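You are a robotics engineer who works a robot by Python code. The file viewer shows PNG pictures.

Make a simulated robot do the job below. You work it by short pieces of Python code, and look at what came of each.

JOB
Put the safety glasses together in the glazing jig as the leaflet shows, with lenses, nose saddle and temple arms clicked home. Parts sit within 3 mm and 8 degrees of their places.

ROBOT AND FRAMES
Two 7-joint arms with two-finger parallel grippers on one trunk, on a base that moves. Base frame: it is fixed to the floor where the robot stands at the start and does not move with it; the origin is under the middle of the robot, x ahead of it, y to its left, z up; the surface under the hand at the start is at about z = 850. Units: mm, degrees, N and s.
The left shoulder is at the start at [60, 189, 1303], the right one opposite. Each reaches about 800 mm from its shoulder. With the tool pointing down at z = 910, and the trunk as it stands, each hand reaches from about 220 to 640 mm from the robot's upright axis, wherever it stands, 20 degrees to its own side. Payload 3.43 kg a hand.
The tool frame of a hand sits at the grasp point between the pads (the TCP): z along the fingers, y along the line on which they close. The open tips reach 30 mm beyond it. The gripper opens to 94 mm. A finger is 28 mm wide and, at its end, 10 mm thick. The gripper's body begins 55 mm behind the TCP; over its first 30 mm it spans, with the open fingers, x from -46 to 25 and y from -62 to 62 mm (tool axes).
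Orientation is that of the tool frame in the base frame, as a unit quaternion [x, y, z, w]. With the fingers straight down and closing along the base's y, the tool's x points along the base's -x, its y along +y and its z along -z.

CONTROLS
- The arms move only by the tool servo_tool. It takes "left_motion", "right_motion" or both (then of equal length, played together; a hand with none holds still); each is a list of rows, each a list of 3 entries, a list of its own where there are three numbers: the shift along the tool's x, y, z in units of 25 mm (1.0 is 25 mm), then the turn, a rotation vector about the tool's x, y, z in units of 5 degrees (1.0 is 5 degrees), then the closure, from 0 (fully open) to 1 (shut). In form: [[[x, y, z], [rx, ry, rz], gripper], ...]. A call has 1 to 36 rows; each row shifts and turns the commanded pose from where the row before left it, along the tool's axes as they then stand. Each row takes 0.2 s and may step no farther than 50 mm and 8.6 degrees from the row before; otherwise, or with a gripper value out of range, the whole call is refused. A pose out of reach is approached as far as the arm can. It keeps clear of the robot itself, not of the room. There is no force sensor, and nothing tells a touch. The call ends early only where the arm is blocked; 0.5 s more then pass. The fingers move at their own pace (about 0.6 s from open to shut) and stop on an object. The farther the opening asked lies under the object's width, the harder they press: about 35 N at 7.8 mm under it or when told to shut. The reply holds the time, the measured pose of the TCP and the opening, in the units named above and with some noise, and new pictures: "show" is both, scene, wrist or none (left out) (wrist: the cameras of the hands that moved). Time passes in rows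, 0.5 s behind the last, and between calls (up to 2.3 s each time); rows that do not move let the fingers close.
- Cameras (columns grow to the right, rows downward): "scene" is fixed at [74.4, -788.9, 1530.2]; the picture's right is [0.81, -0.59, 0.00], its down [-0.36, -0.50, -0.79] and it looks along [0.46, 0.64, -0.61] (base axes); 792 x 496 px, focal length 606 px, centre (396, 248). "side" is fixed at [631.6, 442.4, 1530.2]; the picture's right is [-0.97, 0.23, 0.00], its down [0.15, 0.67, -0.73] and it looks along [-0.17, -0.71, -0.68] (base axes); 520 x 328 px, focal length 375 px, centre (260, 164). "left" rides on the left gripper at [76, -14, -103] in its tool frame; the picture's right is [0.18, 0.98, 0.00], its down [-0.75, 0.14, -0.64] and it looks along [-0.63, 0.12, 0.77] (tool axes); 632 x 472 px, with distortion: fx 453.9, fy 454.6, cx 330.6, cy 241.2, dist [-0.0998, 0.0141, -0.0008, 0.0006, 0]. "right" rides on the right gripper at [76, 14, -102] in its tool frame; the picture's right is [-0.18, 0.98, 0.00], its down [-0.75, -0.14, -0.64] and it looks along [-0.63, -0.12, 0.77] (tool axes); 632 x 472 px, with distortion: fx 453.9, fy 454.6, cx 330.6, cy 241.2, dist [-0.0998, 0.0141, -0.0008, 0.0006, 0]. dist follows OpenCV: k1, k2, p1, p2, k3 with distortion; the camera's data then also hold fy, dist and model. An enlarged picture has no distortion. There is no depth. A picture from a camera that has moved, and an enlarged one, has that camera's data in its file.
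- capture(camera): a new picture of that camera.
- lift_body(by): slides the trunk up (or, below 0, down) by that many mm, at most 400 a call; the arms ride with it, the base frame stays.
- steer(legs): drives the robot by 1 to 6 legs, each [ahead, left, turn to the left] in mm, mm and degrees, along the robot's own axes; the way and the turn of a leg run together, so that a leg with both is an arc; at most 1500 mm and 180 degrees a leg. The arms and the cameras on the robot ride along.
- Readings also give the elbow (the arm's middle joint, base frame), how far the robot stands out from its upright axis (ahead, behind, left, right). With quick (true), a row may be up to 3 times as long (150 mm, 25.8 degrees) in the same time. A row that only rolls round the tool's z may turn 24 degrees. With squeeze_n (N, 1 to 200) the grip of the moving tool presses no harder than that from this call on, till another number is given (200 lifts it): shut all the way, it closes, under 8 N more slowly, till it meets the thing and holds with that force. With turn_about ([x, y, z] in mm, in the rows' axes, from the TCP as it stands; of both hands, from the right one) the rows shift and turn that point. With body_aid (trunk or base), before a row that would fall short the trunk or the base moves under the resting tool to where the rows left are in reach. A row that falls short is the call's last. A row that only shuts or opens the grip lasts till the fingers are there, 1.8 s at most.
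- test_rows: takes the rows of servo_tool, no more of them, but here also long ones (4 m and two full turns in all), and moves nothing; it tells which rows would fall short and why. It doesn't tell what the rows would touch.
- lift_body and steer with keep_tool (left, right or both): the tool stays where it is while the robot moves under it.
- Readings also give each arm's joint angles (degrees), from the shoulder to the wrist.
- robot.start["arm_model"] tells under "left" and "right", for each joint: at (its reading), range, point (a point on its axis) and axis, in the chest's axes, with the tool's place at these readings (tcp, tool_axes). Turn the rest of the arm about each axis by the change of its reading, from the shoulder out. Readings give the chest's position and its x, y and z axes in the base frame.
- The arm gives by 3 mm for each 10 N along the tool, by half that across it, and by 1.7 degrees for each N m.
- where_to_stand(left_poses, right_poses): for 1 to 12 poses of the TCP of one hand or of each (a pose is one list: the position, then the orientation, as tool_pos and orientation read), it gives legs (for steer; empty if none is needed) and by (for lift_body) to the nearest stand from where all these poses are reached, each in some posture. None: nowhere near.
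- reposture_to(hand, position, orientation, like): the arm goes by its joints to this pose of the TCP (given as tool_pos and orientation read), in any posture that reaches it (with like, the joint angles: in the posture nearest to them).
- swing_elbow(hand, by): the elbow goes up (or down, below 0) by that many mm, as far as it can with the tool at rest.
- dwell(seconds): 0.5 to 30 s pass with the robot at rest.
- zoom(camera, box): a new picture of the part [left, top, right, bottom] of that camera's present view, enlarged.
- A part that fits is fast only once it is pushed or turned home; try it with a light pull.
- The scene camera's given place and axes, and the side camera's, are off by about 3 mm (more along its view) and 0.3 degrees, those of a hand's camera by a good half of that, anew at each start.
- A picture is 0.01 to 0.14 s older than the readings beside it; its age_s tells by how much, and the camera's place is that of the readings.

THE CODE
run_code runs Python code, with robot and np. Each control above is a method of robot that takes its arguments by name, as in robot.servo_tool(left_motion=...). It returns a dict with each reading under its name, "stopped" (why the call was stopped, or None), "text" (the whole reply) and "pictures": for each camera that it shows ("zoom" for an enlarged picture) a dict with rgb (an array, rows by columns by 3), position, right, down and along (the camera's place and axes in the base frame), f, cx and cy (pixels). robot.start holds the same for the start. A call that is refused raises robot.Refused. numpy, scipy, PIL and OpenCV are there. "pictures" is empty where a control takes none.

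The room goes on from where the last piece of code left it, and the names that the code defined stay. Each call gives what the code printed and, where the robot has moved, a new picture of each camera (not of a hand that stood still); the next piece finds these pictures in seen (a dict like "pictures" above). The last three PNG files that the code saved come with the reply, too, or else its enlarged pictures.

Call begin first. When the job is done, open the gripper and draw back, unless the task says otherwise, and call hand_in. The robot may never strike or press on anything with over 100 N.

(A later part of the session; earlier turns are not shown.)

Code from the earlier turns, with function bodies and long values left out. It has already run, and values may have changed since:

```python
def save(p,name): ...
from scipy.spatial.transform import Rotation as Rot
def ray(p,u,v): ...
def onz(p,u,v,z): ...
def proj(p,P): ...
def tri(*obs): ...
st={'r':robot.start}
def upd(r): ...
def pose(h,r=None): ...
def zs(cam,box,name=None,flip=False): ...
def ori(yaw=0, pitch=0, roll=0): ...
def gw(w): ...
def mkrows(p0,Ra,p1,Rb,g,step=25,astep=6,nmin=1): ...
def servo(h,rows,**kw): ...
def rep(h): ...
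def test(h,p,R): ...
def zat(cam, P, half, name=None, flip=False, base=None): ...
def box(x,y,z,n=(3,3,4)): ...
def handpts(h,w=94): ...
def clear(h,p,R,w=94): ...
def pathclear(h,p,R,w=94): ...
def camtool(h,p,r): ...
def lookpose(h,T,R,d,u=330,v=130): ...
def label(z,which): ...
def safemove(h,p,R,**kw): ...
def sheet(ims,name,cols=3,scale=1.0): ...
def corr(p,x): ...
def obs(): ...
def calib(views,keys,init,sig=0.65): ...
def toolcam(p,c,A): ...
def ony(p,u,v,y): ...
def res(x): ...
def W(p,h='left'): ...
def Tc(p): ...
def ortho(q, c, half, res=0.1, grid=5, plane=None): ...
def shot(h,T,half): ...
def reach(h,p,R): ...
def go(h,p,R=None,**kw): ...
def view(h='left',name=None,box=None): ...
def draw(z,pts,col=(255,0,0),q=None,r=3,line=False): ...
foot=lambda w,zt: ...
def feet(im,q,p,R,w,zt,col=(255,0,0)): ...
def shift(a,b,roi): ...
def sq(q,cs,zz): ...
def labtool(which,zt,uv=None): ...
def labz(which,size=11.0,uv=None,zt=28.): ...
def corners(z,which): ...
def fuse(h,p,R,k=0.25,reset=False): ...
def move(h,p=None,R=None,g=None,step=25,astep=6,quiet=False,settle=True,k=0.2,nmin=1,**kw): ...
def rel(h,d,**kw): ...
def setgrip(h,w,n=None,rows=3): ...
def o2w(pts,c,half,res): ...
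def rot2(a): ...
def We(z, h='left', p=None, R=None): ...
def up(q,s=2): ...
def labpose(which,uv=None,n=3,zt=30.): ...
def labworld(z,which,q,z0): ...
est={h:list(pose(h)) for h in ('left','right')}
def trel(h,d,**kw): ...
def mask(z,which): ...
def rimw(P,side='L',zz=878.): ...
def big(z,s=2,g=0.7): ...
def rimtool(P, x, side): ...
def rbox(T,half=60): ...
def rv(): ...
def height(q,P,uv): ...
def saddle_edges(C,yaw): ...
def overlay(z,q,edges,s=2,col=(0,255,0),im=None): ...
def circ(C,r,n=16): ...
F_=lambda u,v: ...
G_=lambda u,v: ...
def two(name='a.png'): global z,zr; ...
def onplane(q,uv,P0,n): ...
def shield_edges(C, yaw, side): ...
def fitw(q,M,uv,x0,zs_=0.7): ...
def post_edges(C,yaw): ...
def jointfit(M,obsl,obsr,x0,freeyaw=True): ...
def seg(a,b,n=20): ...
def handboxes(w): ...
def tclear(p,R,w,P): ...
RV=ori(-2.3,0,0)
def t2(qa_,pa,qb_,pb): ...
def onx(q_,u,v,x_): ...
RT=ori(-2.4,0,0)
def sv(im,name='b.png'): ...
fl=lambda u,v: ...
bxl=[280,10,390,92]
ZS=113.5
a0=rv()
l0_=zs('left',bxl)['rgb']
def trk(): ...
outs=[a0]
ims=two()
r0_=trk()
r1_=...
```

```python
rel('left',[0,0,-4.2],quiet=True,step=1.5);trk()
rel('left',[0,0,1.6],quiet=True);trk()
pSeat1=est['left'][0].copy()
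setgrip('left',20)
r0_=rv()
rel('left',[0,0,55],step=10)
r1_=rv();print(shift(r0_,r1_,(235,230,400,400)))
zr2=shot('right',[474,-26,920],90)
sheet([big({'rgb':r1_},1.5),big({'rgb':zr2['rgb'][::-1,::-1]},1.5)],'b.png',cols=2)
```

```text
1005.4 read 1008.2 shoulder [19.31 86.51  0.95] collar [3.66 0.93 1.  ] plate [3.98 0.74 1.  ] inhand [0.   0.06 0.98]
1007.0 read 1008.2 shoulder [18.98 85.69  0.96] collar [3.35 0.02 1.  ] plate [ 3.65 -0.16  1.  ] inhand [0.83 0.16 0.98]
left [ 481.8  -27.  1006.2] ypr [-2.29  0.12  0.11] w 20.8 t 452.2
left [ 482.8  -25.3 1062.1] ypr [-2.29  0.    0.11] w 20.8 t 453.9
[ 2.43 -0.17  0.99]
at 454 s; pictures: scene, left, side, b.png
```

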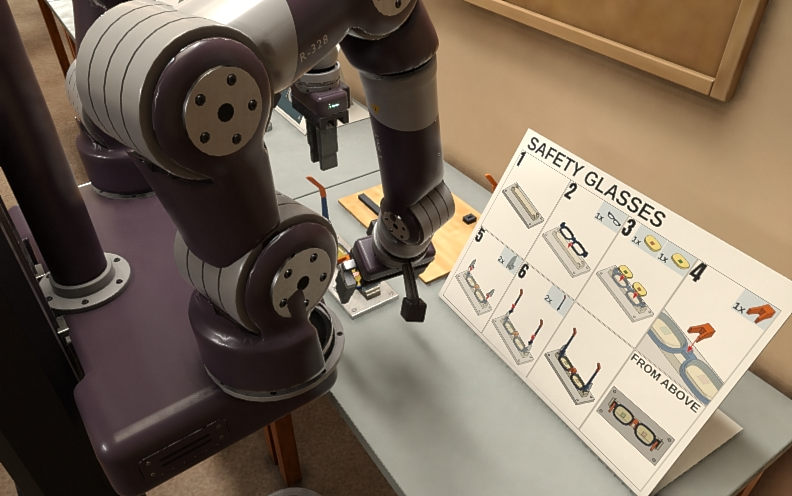

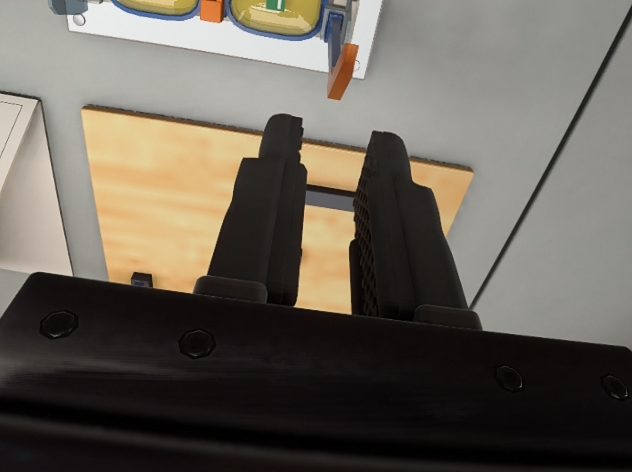

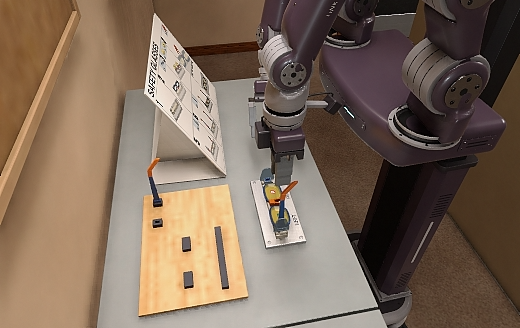

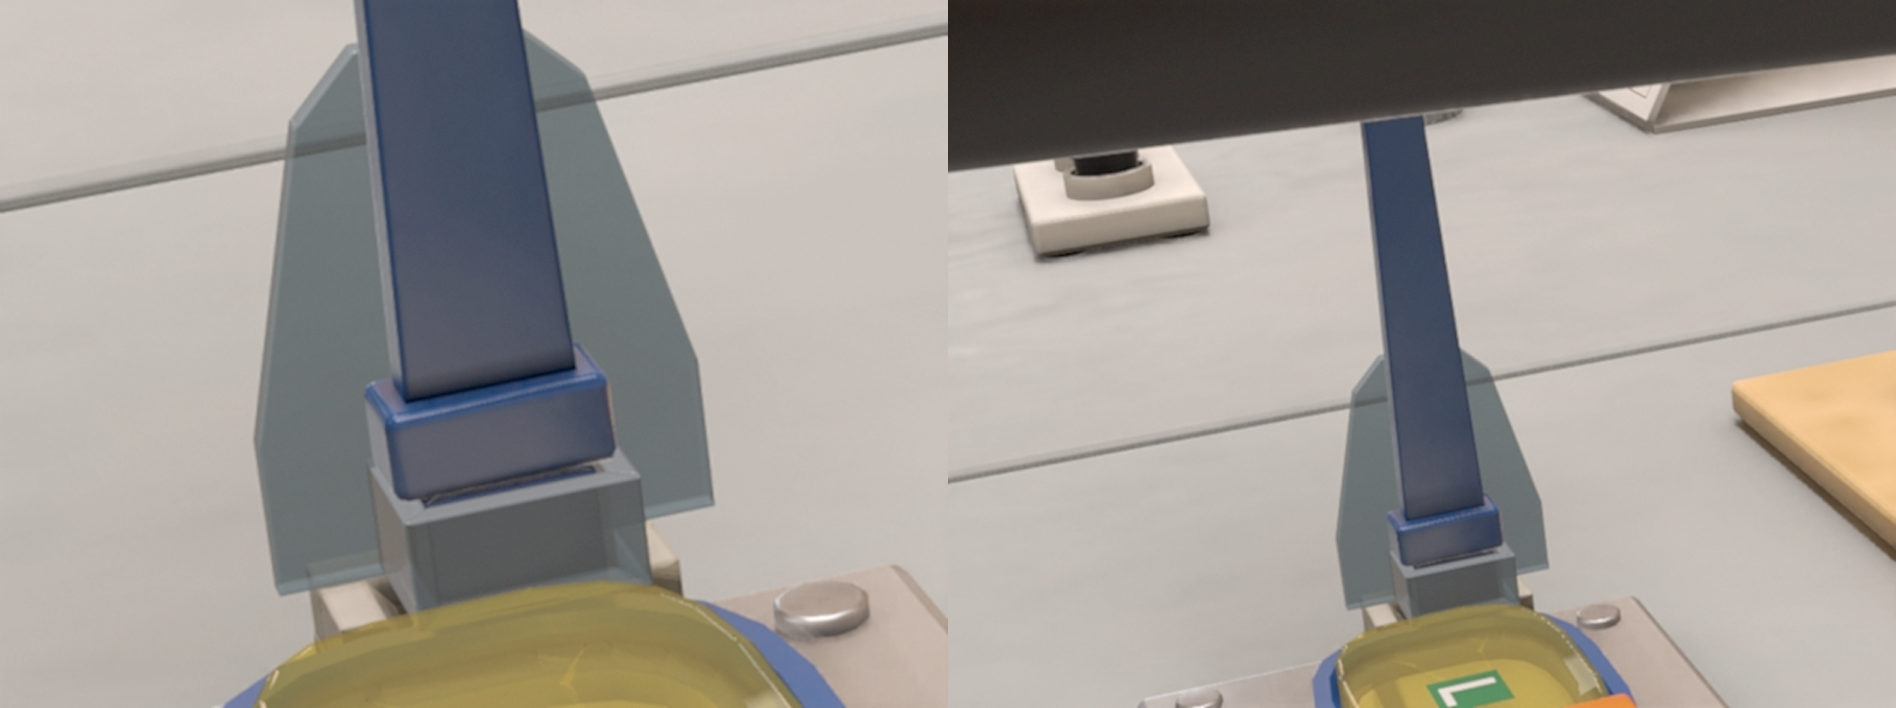

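```python
go('right',[439,-338,1005],ori(85,-35,0))
go('left',[570,-60,1065],RV,chk=False)
go('left',[660,-140,1055],RT,chk=False)
G2=np.array([738.3,-170.4,990])
for t_ in ([700,-169,1048],[720,-169.7,1020],G2,G2+[0,0,22]): print(reach('left',t_,RT)[1][:260])
print(st['r']['chest position'],st['r']['left_joint angles'])
```

```text
right [ 438.7 -336.8 1003.8] ypr [ 85.18 -35.03  -0.1 ] w 94.0 t 455.4
left [ 569.   -59.1 1065.8] ypr [-2.41 -0.12 -0.11] w 20.8 t 456.8
left [ 660.3 -140.  1054.2] ypr [-2.41 -0.12 -0.11] w 20.8 t 458.5
every row is in reach
every row is in reach
every row is in reach
left hand would fall short: row 3 (row 3: joint 6 at its end (1 is at the shoulder); short by 13.0 mm and 0.0 degrees; the last pose is in reach with the trunk moved by 50.0 mm; with body_aid the robot looks for a place from which the rows are in reach)
[153.3, -213.8, 1216.8] [-14.7, 42.5, 1.6, 89.8, 0.0, 45.9, 12.2]
at 459 s; pictures: scene, right, left, side
```

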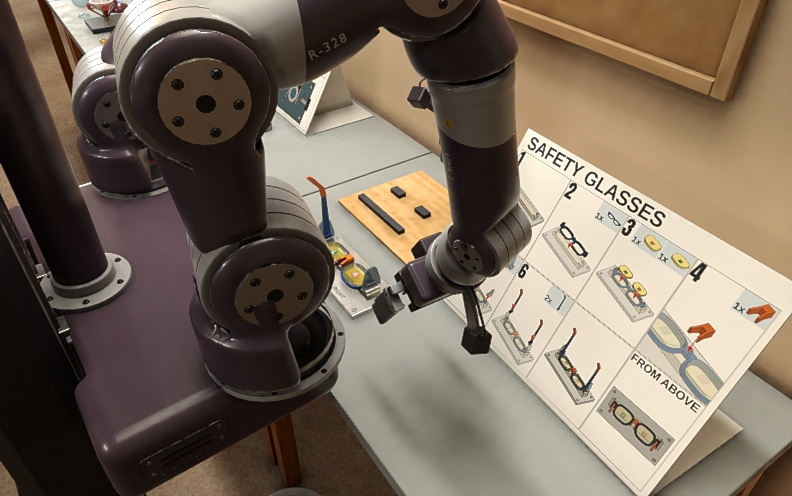

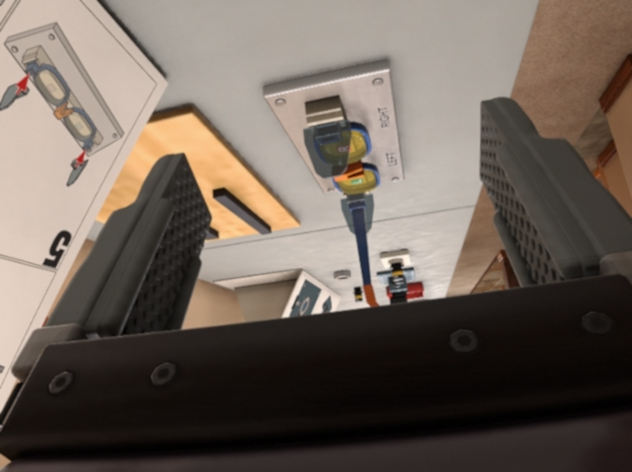

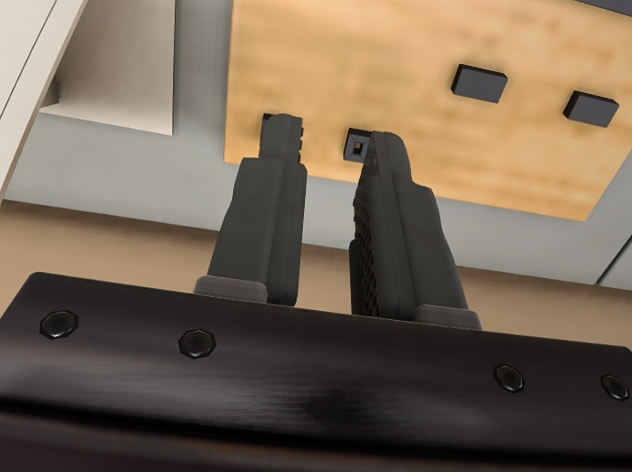

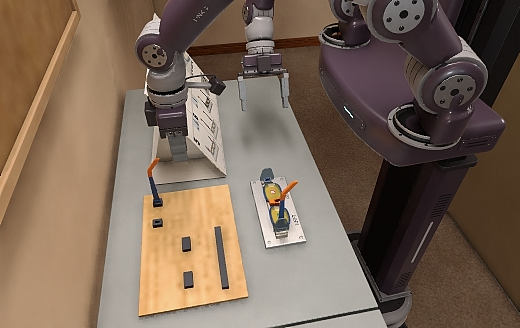

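```python
r=robot.lift_body(by=40,keep_tool='both');upd(r);print(r['stopped'],r['chest position'])
for h_ in ('left','right'): rep(h_);est[h_]=list(pose(h_))
for t_ in ([700,-169,1048],G2,G2+[0,0,22]): print(reach('left',t_,RT)[1][:160])
go('left',[700,-169,1048],RT,chk=False,step=15)
z=zs('left',[200,20,460,214]);sv(big(z,2))
f=robot.capture(camera='side')['pictures']['side'];u,v=proj(f,[700,-200,1080])[0];zs('side',[u-90,v-70,u+90,v+60],'c.png')
```

```text
None [155.0, -214.7, 1251.4]
left [ 660.6 -140.1 1054.1] ypr [-2.41 -0.12 -0.11] w 20.8 t 459.8
right [ 439.3 -337.8 1003. ] ypr [ 85.18 -35.03  -0.1 ] w 94.0 t 459.8
every row is in reach
every row is in reach
every row is in reach
left [ 699.7 -168.7 1048.8] ypr [-2.29  0.34 -0.01] w 20.8 t 461.0
at 461 s; pictures: scene, left, side, b.png, c.png
```

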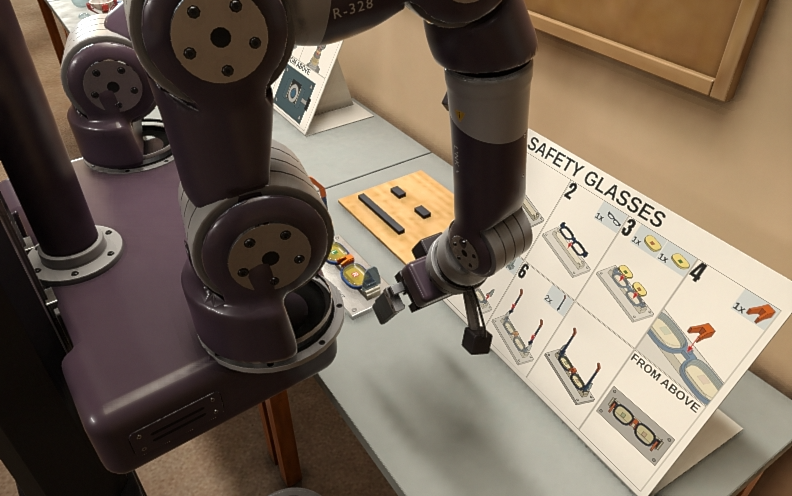

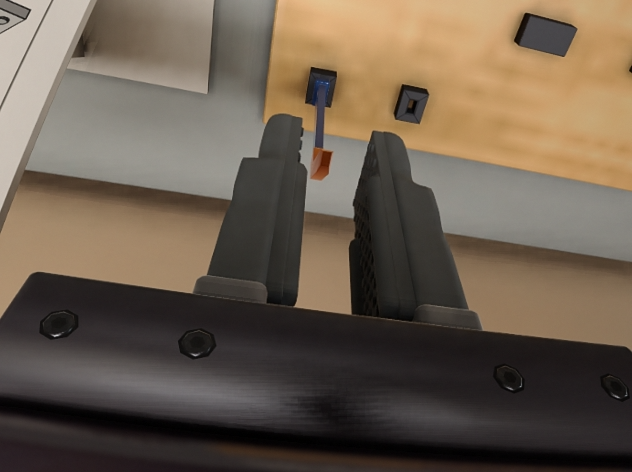

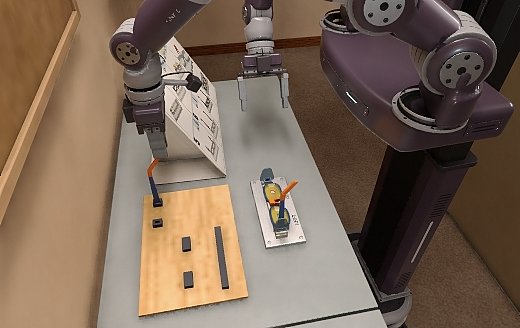

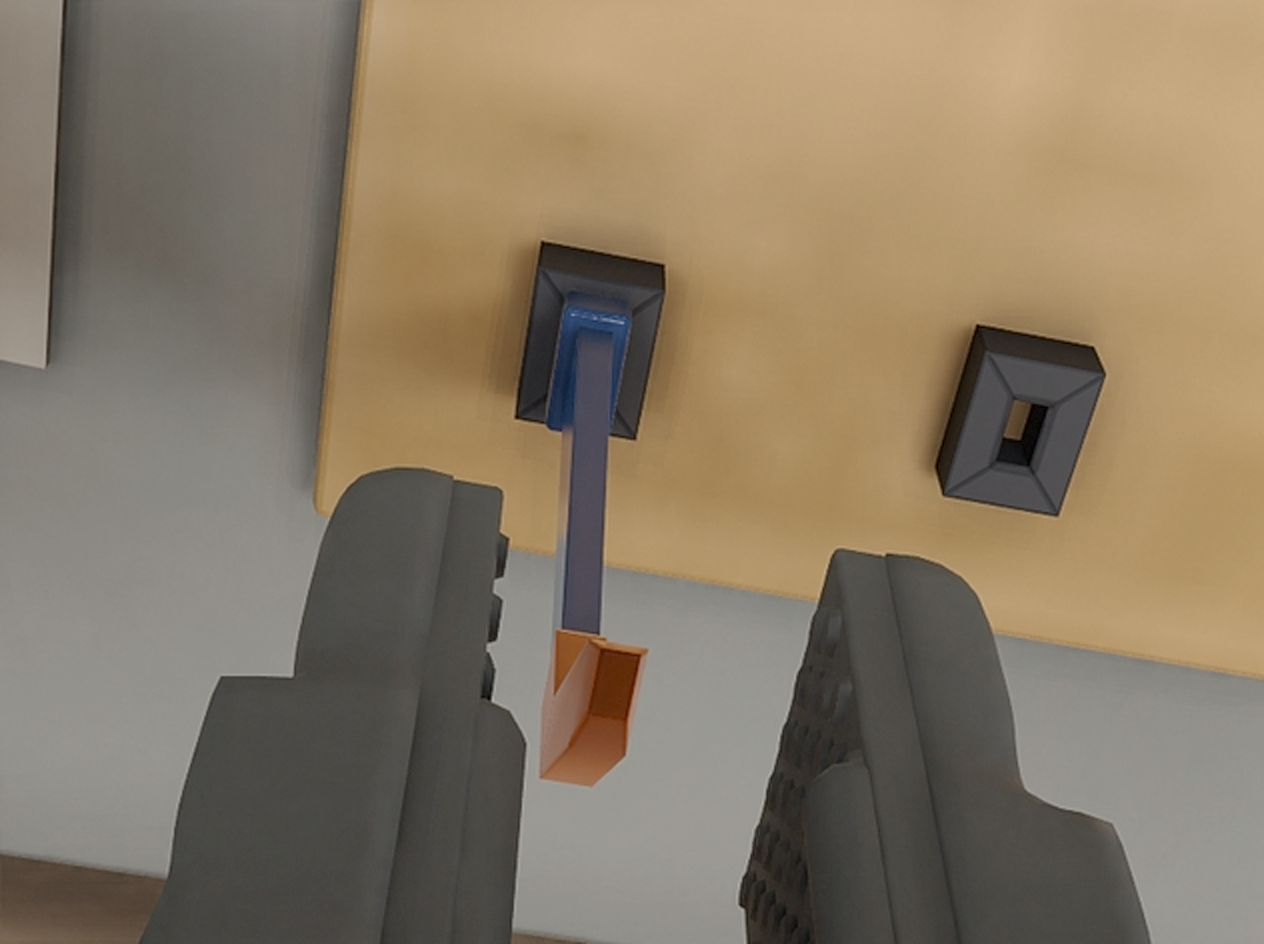

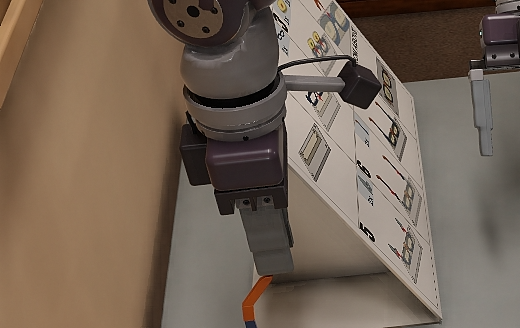

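```python
f=seen['left'];qf=We(f)
for p_ in [(25,171),(160,193),(500,243),(630,258)]: print('table edge',onz(qf,*p_,850).round(0))
n_=Rot.from_euler('z',-5.4,degrees=True).apply([-260,0,152.]);n_/=np.linalg.norm(n_)
for p_ in [(97,0),(68,70),(22,170),(0,230)]:
    o,d=ray(qf,*p_);print('leaflet edge',(o+d*((np.array([558,-229,858])-o)@n_)/(d@n_)).round(0))
go('left',[720,-169.7,1020],RT,chk=False,step=12)
go('left',G2,RT,chk=False,step=10)
z=zs('left',[230,30,450,260]);qg=Tc(z)
im=big(z,2)
for s_ in (-1,1): im=draw(im,np.array([[11.9,s_*2.1-.2,114],[9.8,s_*2.1,38]]),(0,255,0),up(qg,2),line=True)
sv(im)
```

```text
table edge [ 837. -395.  850.]
table edge [ 844. -286.  850.]
table edge [853.   3. 850.]
table edge [852. 134. 850.]
leaflet edge [ 656. -235. 1027.]
leaflet edge [ 668. -235. 1046.]
leaflet edge [ 681. -238. 1069.]
leaflet edge [ 688. -238. 1081.]
left [ 719.6 -169.4 1020.1] ypr [-2.29  0.34 -0.01] w 20.8 t 461.9
left [ 740.3 -168.7  989.8] ypr [-2.29  0.34 -0.01] w 20.8 t 463.1
at 463 s; pictures: scene, left, side, b.png
```

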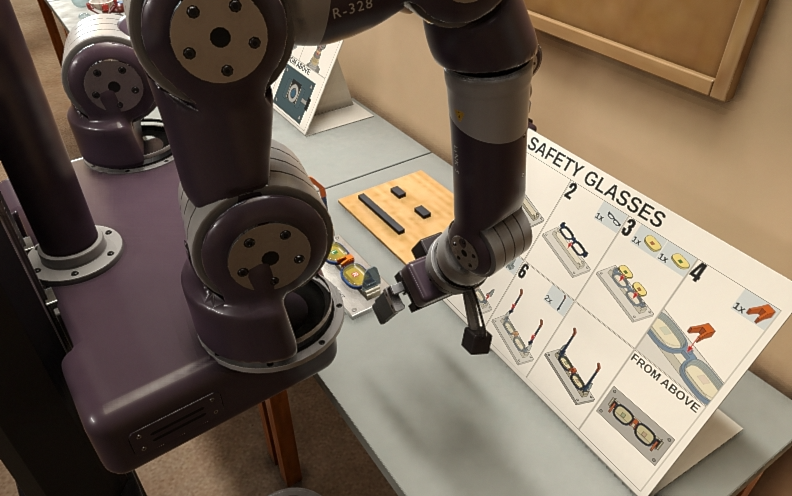

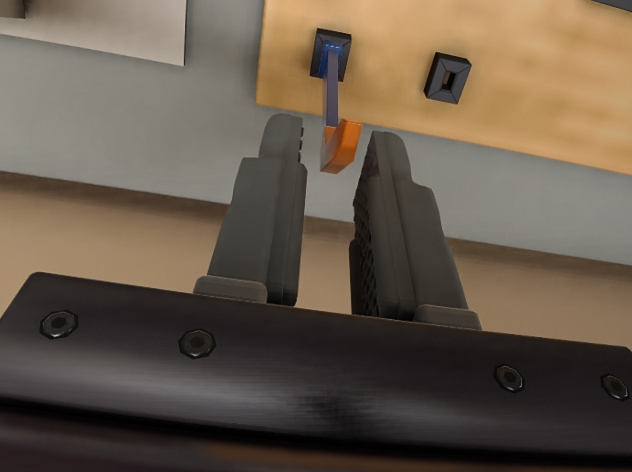

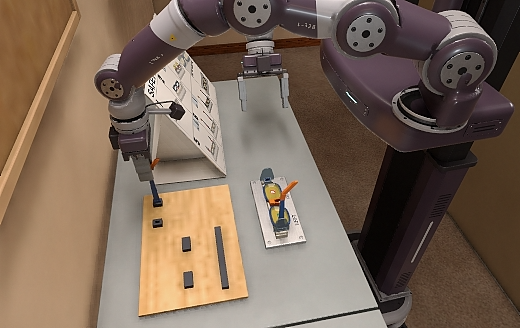

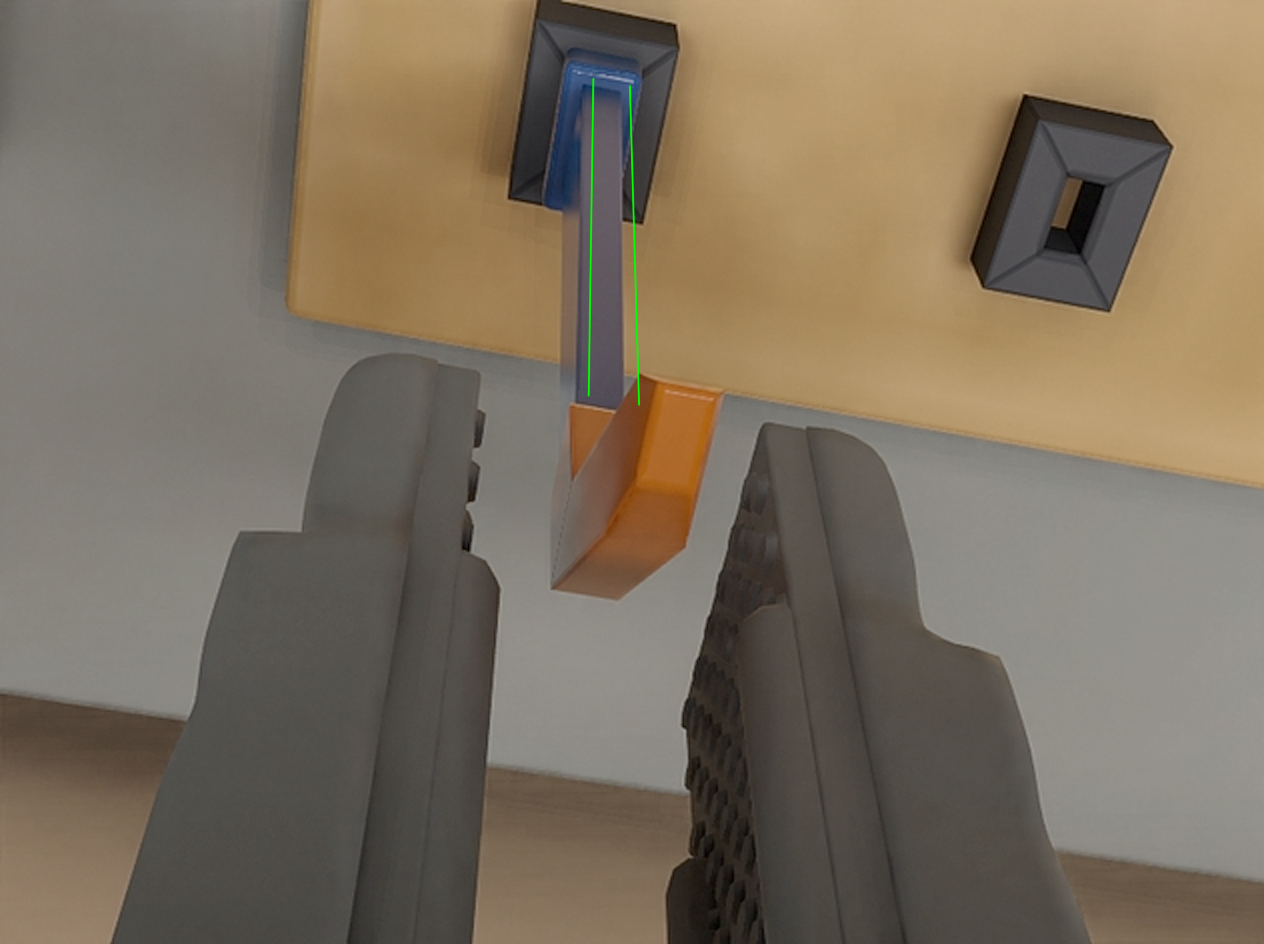

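```python
rel('left',[0.4,-1.0,0.4],quiet=True)
setgrip('left',10,35)
setgrip('left',0,35,rows=5)
za_=zs('left',[250,20,430,190]);pT2=est['left'][0].copy()
assert st['r']['left_width']<5.5
rel('left',[0,0,4],step=2,quiet=True)
rel('left',[0,0,18],step=4)
z=zs('left',[250,20,430,190])
sheet([big(za_,1.5),big(z,1.5)],'b.png',cols=2)
```

```text
left [ 739.2 -169.8  990.2] ypr [-2.41  0.    0.  ] w 10.2 t 464.6
left [ 738.9 -170.3  990.2] ypr [-2.41  0.12  0.11] w 4.3 t 466.0
left [ 739.5 -170.7 1014.2] ypr [-2.41  0.11 -0.  ] w 4.3 t 468.4
at 468 s; pictures: scene, left, side, b.png
```

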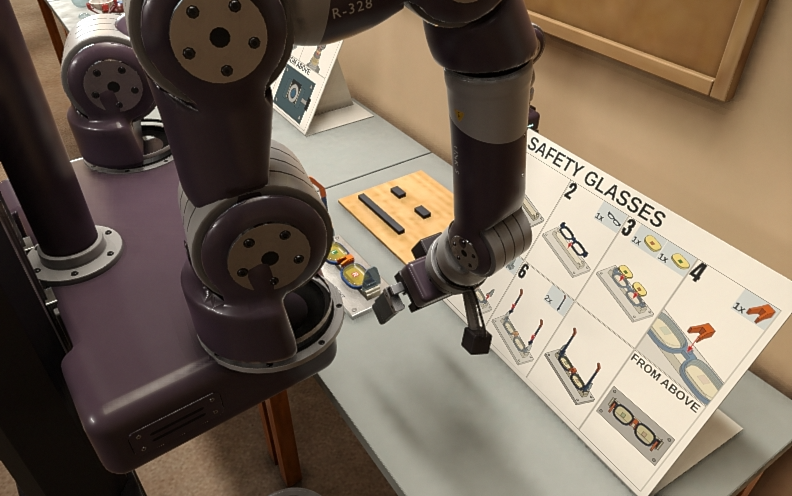

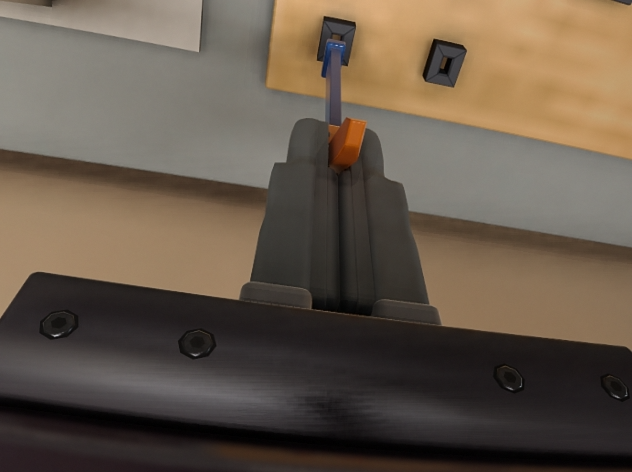

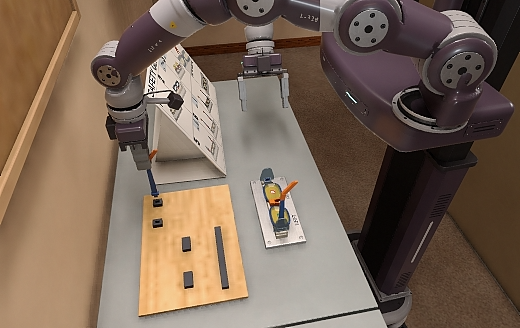

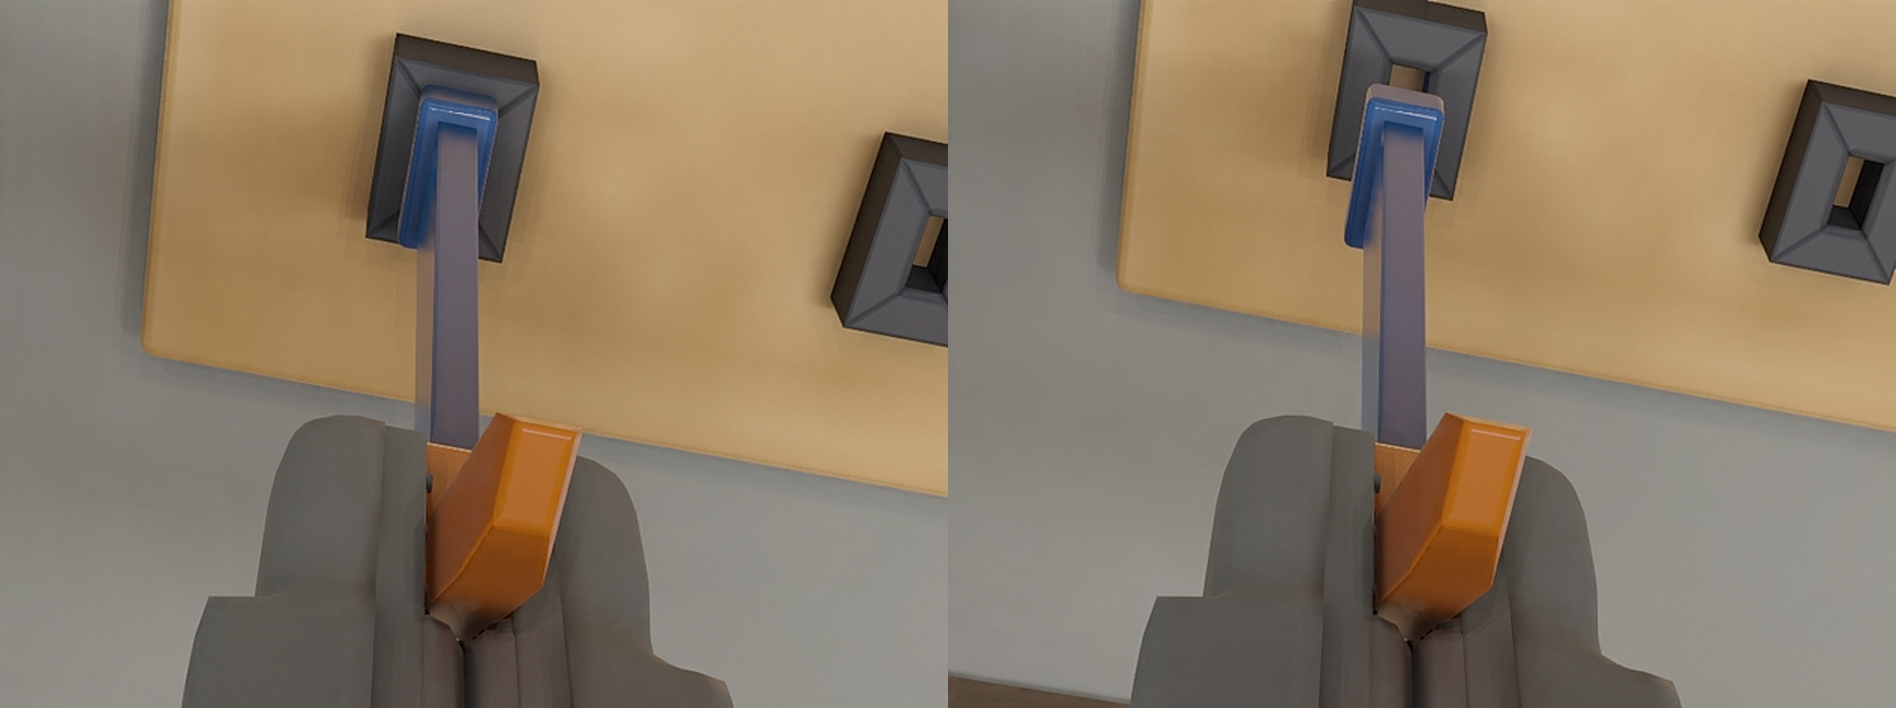

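```python
go('left',[700,-150,1040],RT,chk=False,step=15)
go('left',[570,-145,1065],RV,chk=False)
print(pSeat1)
go('left',[475.8,-163.2,1055],RV,chk=False)
print(st['r']['left_joint angles'])
zr=shot('right',[470.6,-165.7,912],90);z=zs('left',[270,0,400,97])
sheet([big(z,1.5),big({'rgb':zr['rgb'][::-1,::-1]},1.5)],'b.png',cols=2)
```

```text
left [ 699.8 -150.2 1040.1] ypr [-2.41  0.    0.  ] w 4.3 t 469.5
left [ 570.1 -145.6 1062.5] ypr [-2.41  0.11 -0.  ] w 4.3 t 471.3
[ 482.12  -25.96 1007.02]
left [ 474.6 -163.6 1055.8] ypr [-2.41  0.11 -0.  ] w 4.3 t 472.6
[-28.1, 22.1, 15.7, 125.2, 0.1, 17.1, 25.5]
at 473 s; pictures: scene, left, side, b.png
```

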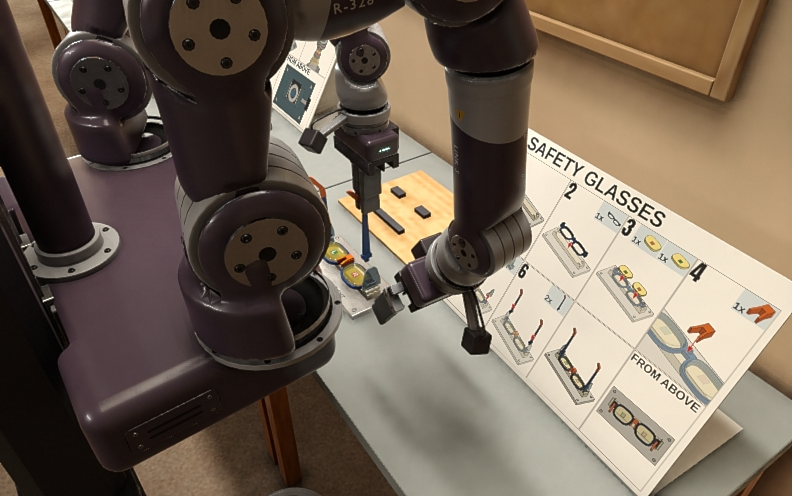

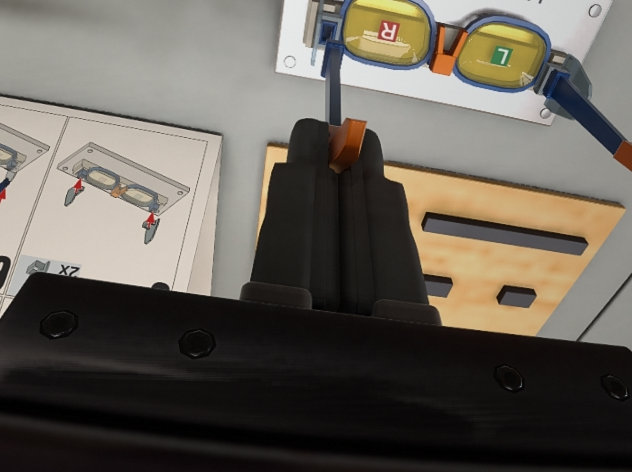

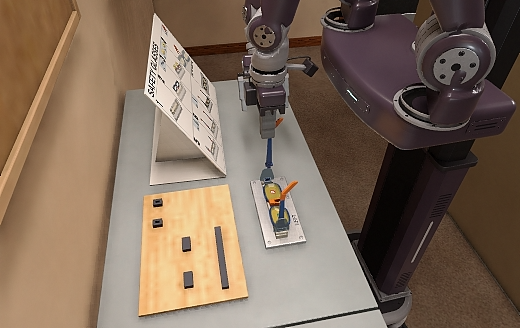

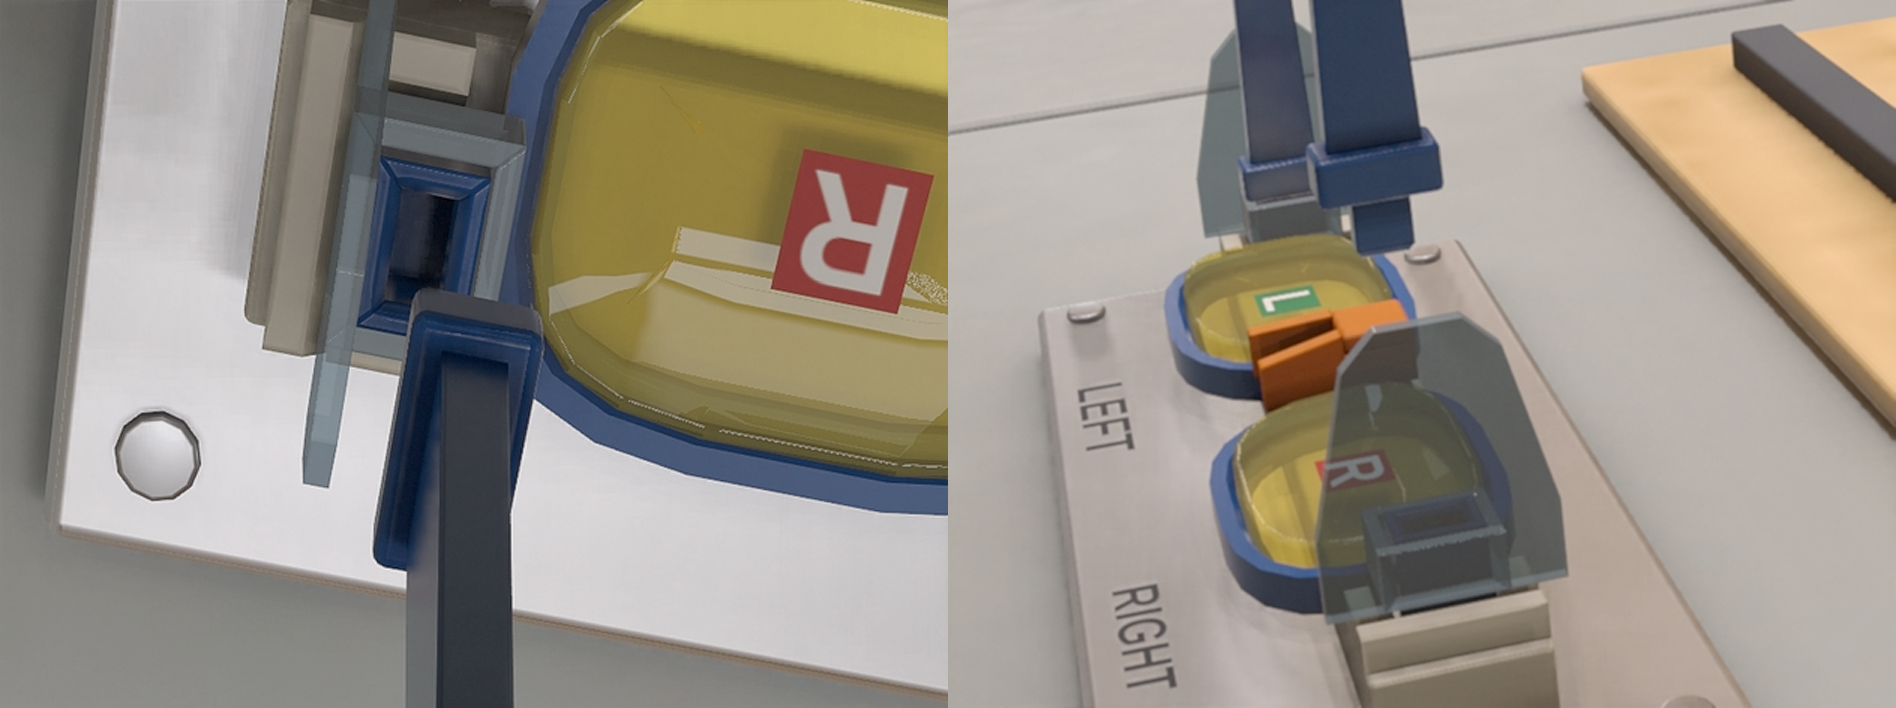

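```python
qt=up(Tc(z),1.5);qw=up(We(z),1.5);pe,Re=est['left']
shp=np.array([onz(qt,*p_,ZS+.4) for p_ in [(418,313),(543,333),(373,565)]]);shw=Re.apply(shp)+pe;print('shoulder',shw.round(2),((shw[1]+shw[2])/2).round(2))
pp_=np.array([onz(qw,*p_,887.7) for p_ in [(385,156),(492,177),(357,324)]]);print('post',pp_.round(2),((pp_[1]+pp_[2])/2).round(2))
rel('left',[0,0,-33],step=8)
bxr=rbox([469,-166,897],55);bxl=[280,10,390,92]
ims=two();sheet(ims,'b.png',cols=2)
```

```text
shoulder [[ 461.49 -166.98  941.27]
 [ 461.5  -158.72  941.27]
 [ 478.17 -167.68  941.26]] [ 469.84 -163.2   941.26]
post [[ 465.54 -169.47  887.7 ]
 [ 465.8  -160.87  887.7 ]
 [ 478.39 -170.    887.7 ]] [ 472.09 -165.44  887.7 ]
left [ 473.8 -162.9 1023.4] ypr [-2.41  0.    0.  ] w 4.3 t 474.1
at 474 s; pictures: scene, left, side, b.png
```

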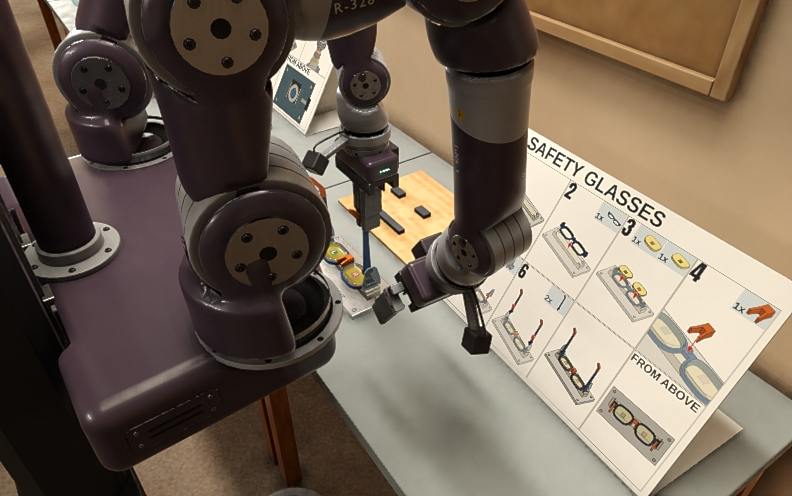

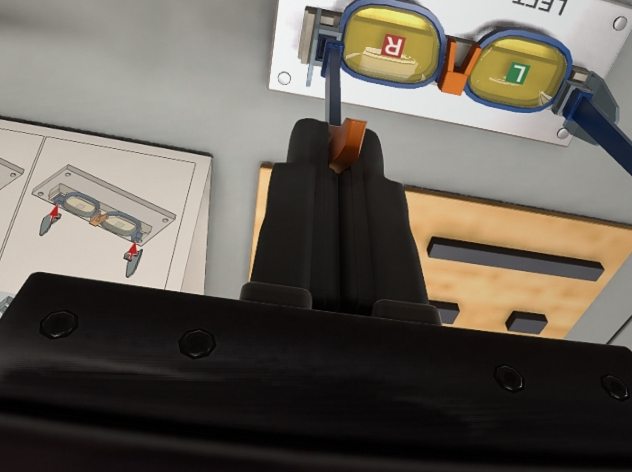

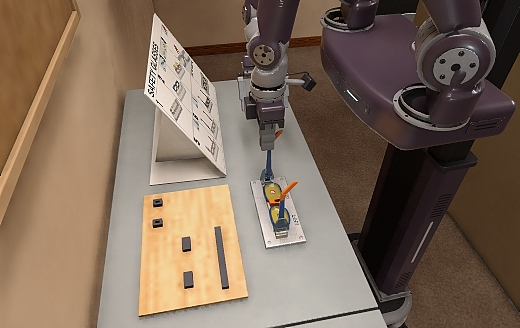

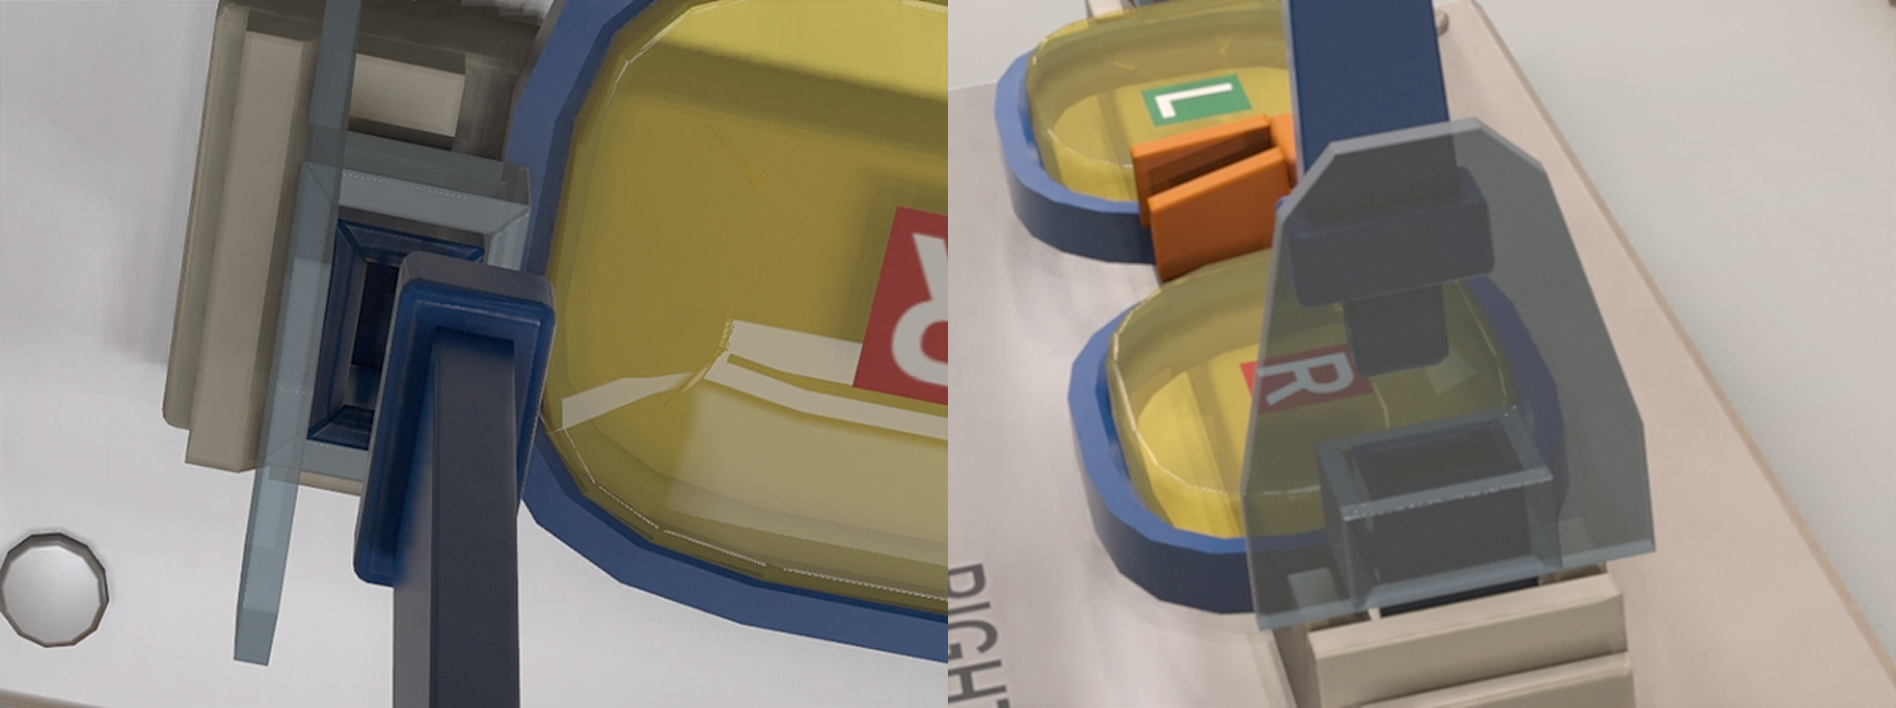

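```python
qt=up(Tc(z),1.5);qw=up(We(z),1.5);pe,Re=est['left']
shp=np.array([onz(qt,*p_,ZS+.4) for p_ in [(401,280),(556,305),(354,579)]]);shw=Re.apply(shp)+pe;cs_=(shw[1]+shw[2])/2;print('shoulder',shw.round(2),cs_.round(2))
pp_=np.array([onz(qw,*p_,887.7) for p_ in [(338,218),(486,247),(307,438)]]);cp_=(pp_[1]+pp_[2])/2;print('post',pp_.round(2),cp_.round(2))
qr_=up(W(zr,'right'),1.5)
for nm,p_,y_ in [('plug bl',(1358,368),cs_[1]-1.8),('plug br',(1449,355),cs_[1]-1.8),('plug bottom',(1404,371),cs_[1]-1),('post nl',(1364,498),cp_[1]-4.4),('post nr',(1527,470),cp_[1]-4.4),('post fl',(1348,447),cp_[1]+4.4),('post fr',(1505,419),cp_[1]+4.4)]:
    print(nm,ony(qr_,*fl(*p_),y_).round(2))
d_=(cp_-cs_)[:2];print(d_)
assert np.abs(d_).max()<4
rel('left',[d_[0],d_[1]+0.15,-4],quiet=True)
ims=two()
ims[0]=overlay(z,We(z),post_edges(cp_+[0,.15,0],-2.3),1.5)
sheet(ims,'b.png',cols=2)
```

```text
shoulder [[ 461.47 -167.34  908.27]
 [ 461.5  -158.72  908.27]
 [ 478.1  -167.7   908.26]] [ 469.8  -163.21  908.26]
post [[ 464.44 -170.9   887.7 ]
 [ 464.74 -161.94  887.7 ]
 [ 477.38 -171.12  887.7 ]] [ 471.06 -166.53  887.7 ]
plug bl [ 463.67 -165.01  896.03]
plug br [ 471.53 -165.01  895.49]
plug bottom [ 467.69 -164.21  894.48]
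post nl [ 461.87 -170.93  887.29]
post nr [ 475.88 -170.93  886.66]
post fl [ 462.5  -162.13  887.5 ]
post fr [ 476.35 -162.13  887.01]
[ 1.265 -3.323]
at 475 s; pictures: scene, left, side, b.png
```

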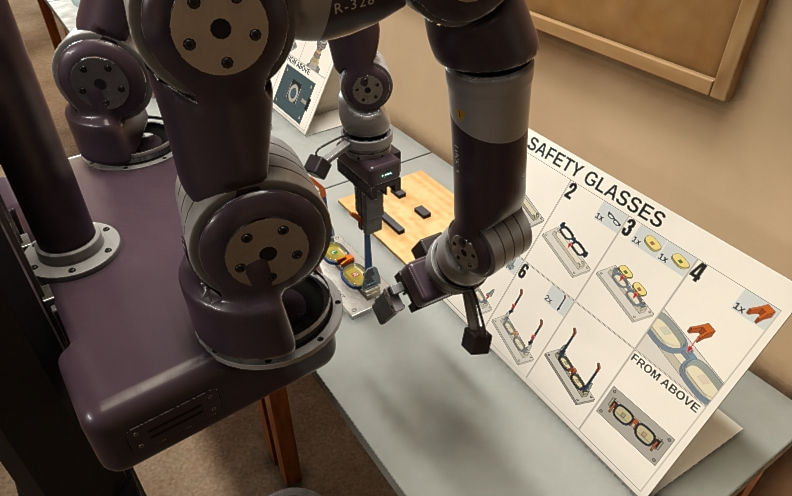

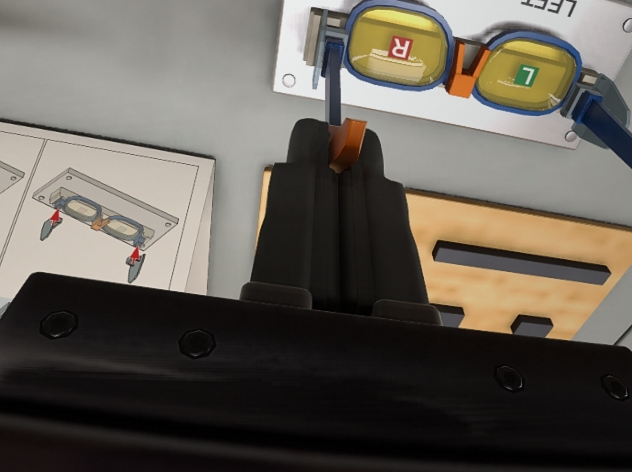

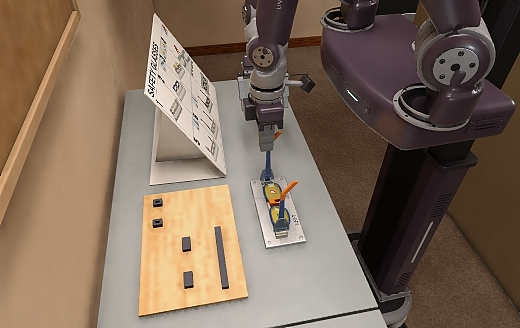

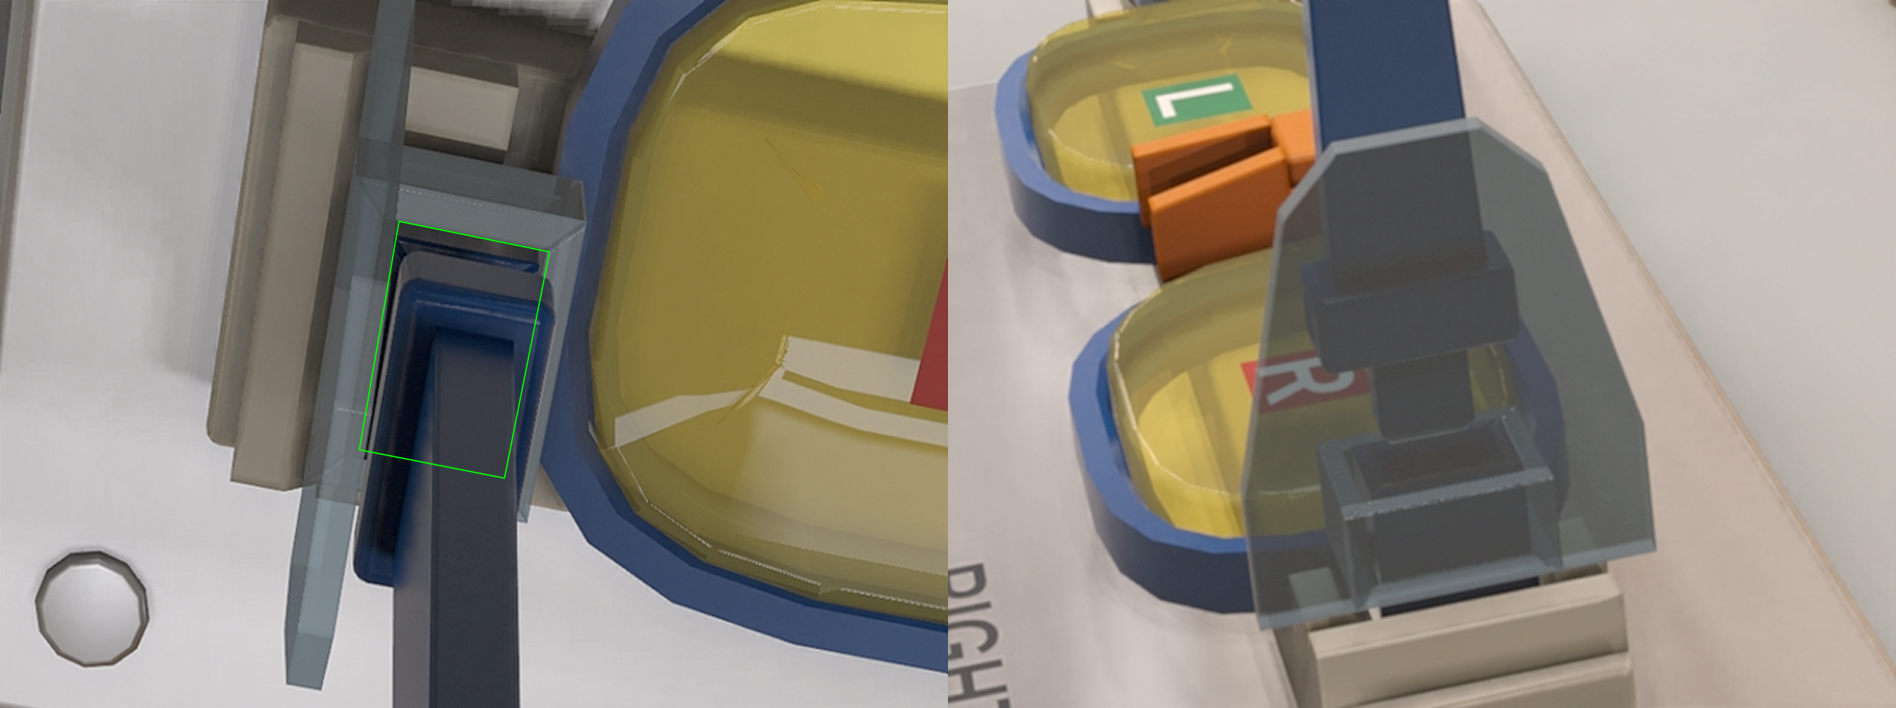

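```python
rel('left',[0.5,0,0],quiet=True)
a0=rv();l0_=zs('left',bxl)['rgb']
def trk():
    a1=rv();l1=zs('left',bxl)['rgb']
    print(est['left'][0][2].round(1),'read',pose('left')[0][2],'shoulder',shift(a0,a1,(232,165,392,235)),'collar',shift(a0,a1,(245,325,420,400)),'rim',shift(a0,a1,(70,240,170,390)),'inhand',shift(l0_,l1,(270,190,365,265)))
    return a1
for i in range(4):
    rel('left',[0,0,-2],quiet=True);trk()
ims=two();sheet(ims,'b.png',cols=2)
```

```text
deviation left [-2.2  0.6  2.4] [0.   0.09 0.08]
1016.2 read 1015.9 shoulder [11.27 18.01  0.93] collar [-0.07 -0.11  1.  ] rim [ 0.24 -0.33  1.  ] inhand [-0.07  0.04  1.  ]
1014.2 read 1015.0 shoulder [16.19 31.14  0.91] collar [1.05 0.05 1.  ] rim [0.71 0.21 1.  ] inhand [-0.17 -0.03  0.99]
1012.2 read 1012.0 shoulder [18.98 49.49  0.88] collar [1.68 0.25 0.97] rim [0.25 1.19 1.  ] inhand [-0.14 -0.    0.99]
1010.2 read 1010.3 shoulder [23.64 62.17  0.86] collar [1.63 0.8  0.96] rim [1.24 1.26 1.  ] inhand [-0.29 -0.02  0.99]
at 478 s; pictures: scene, left, side, b.png
```

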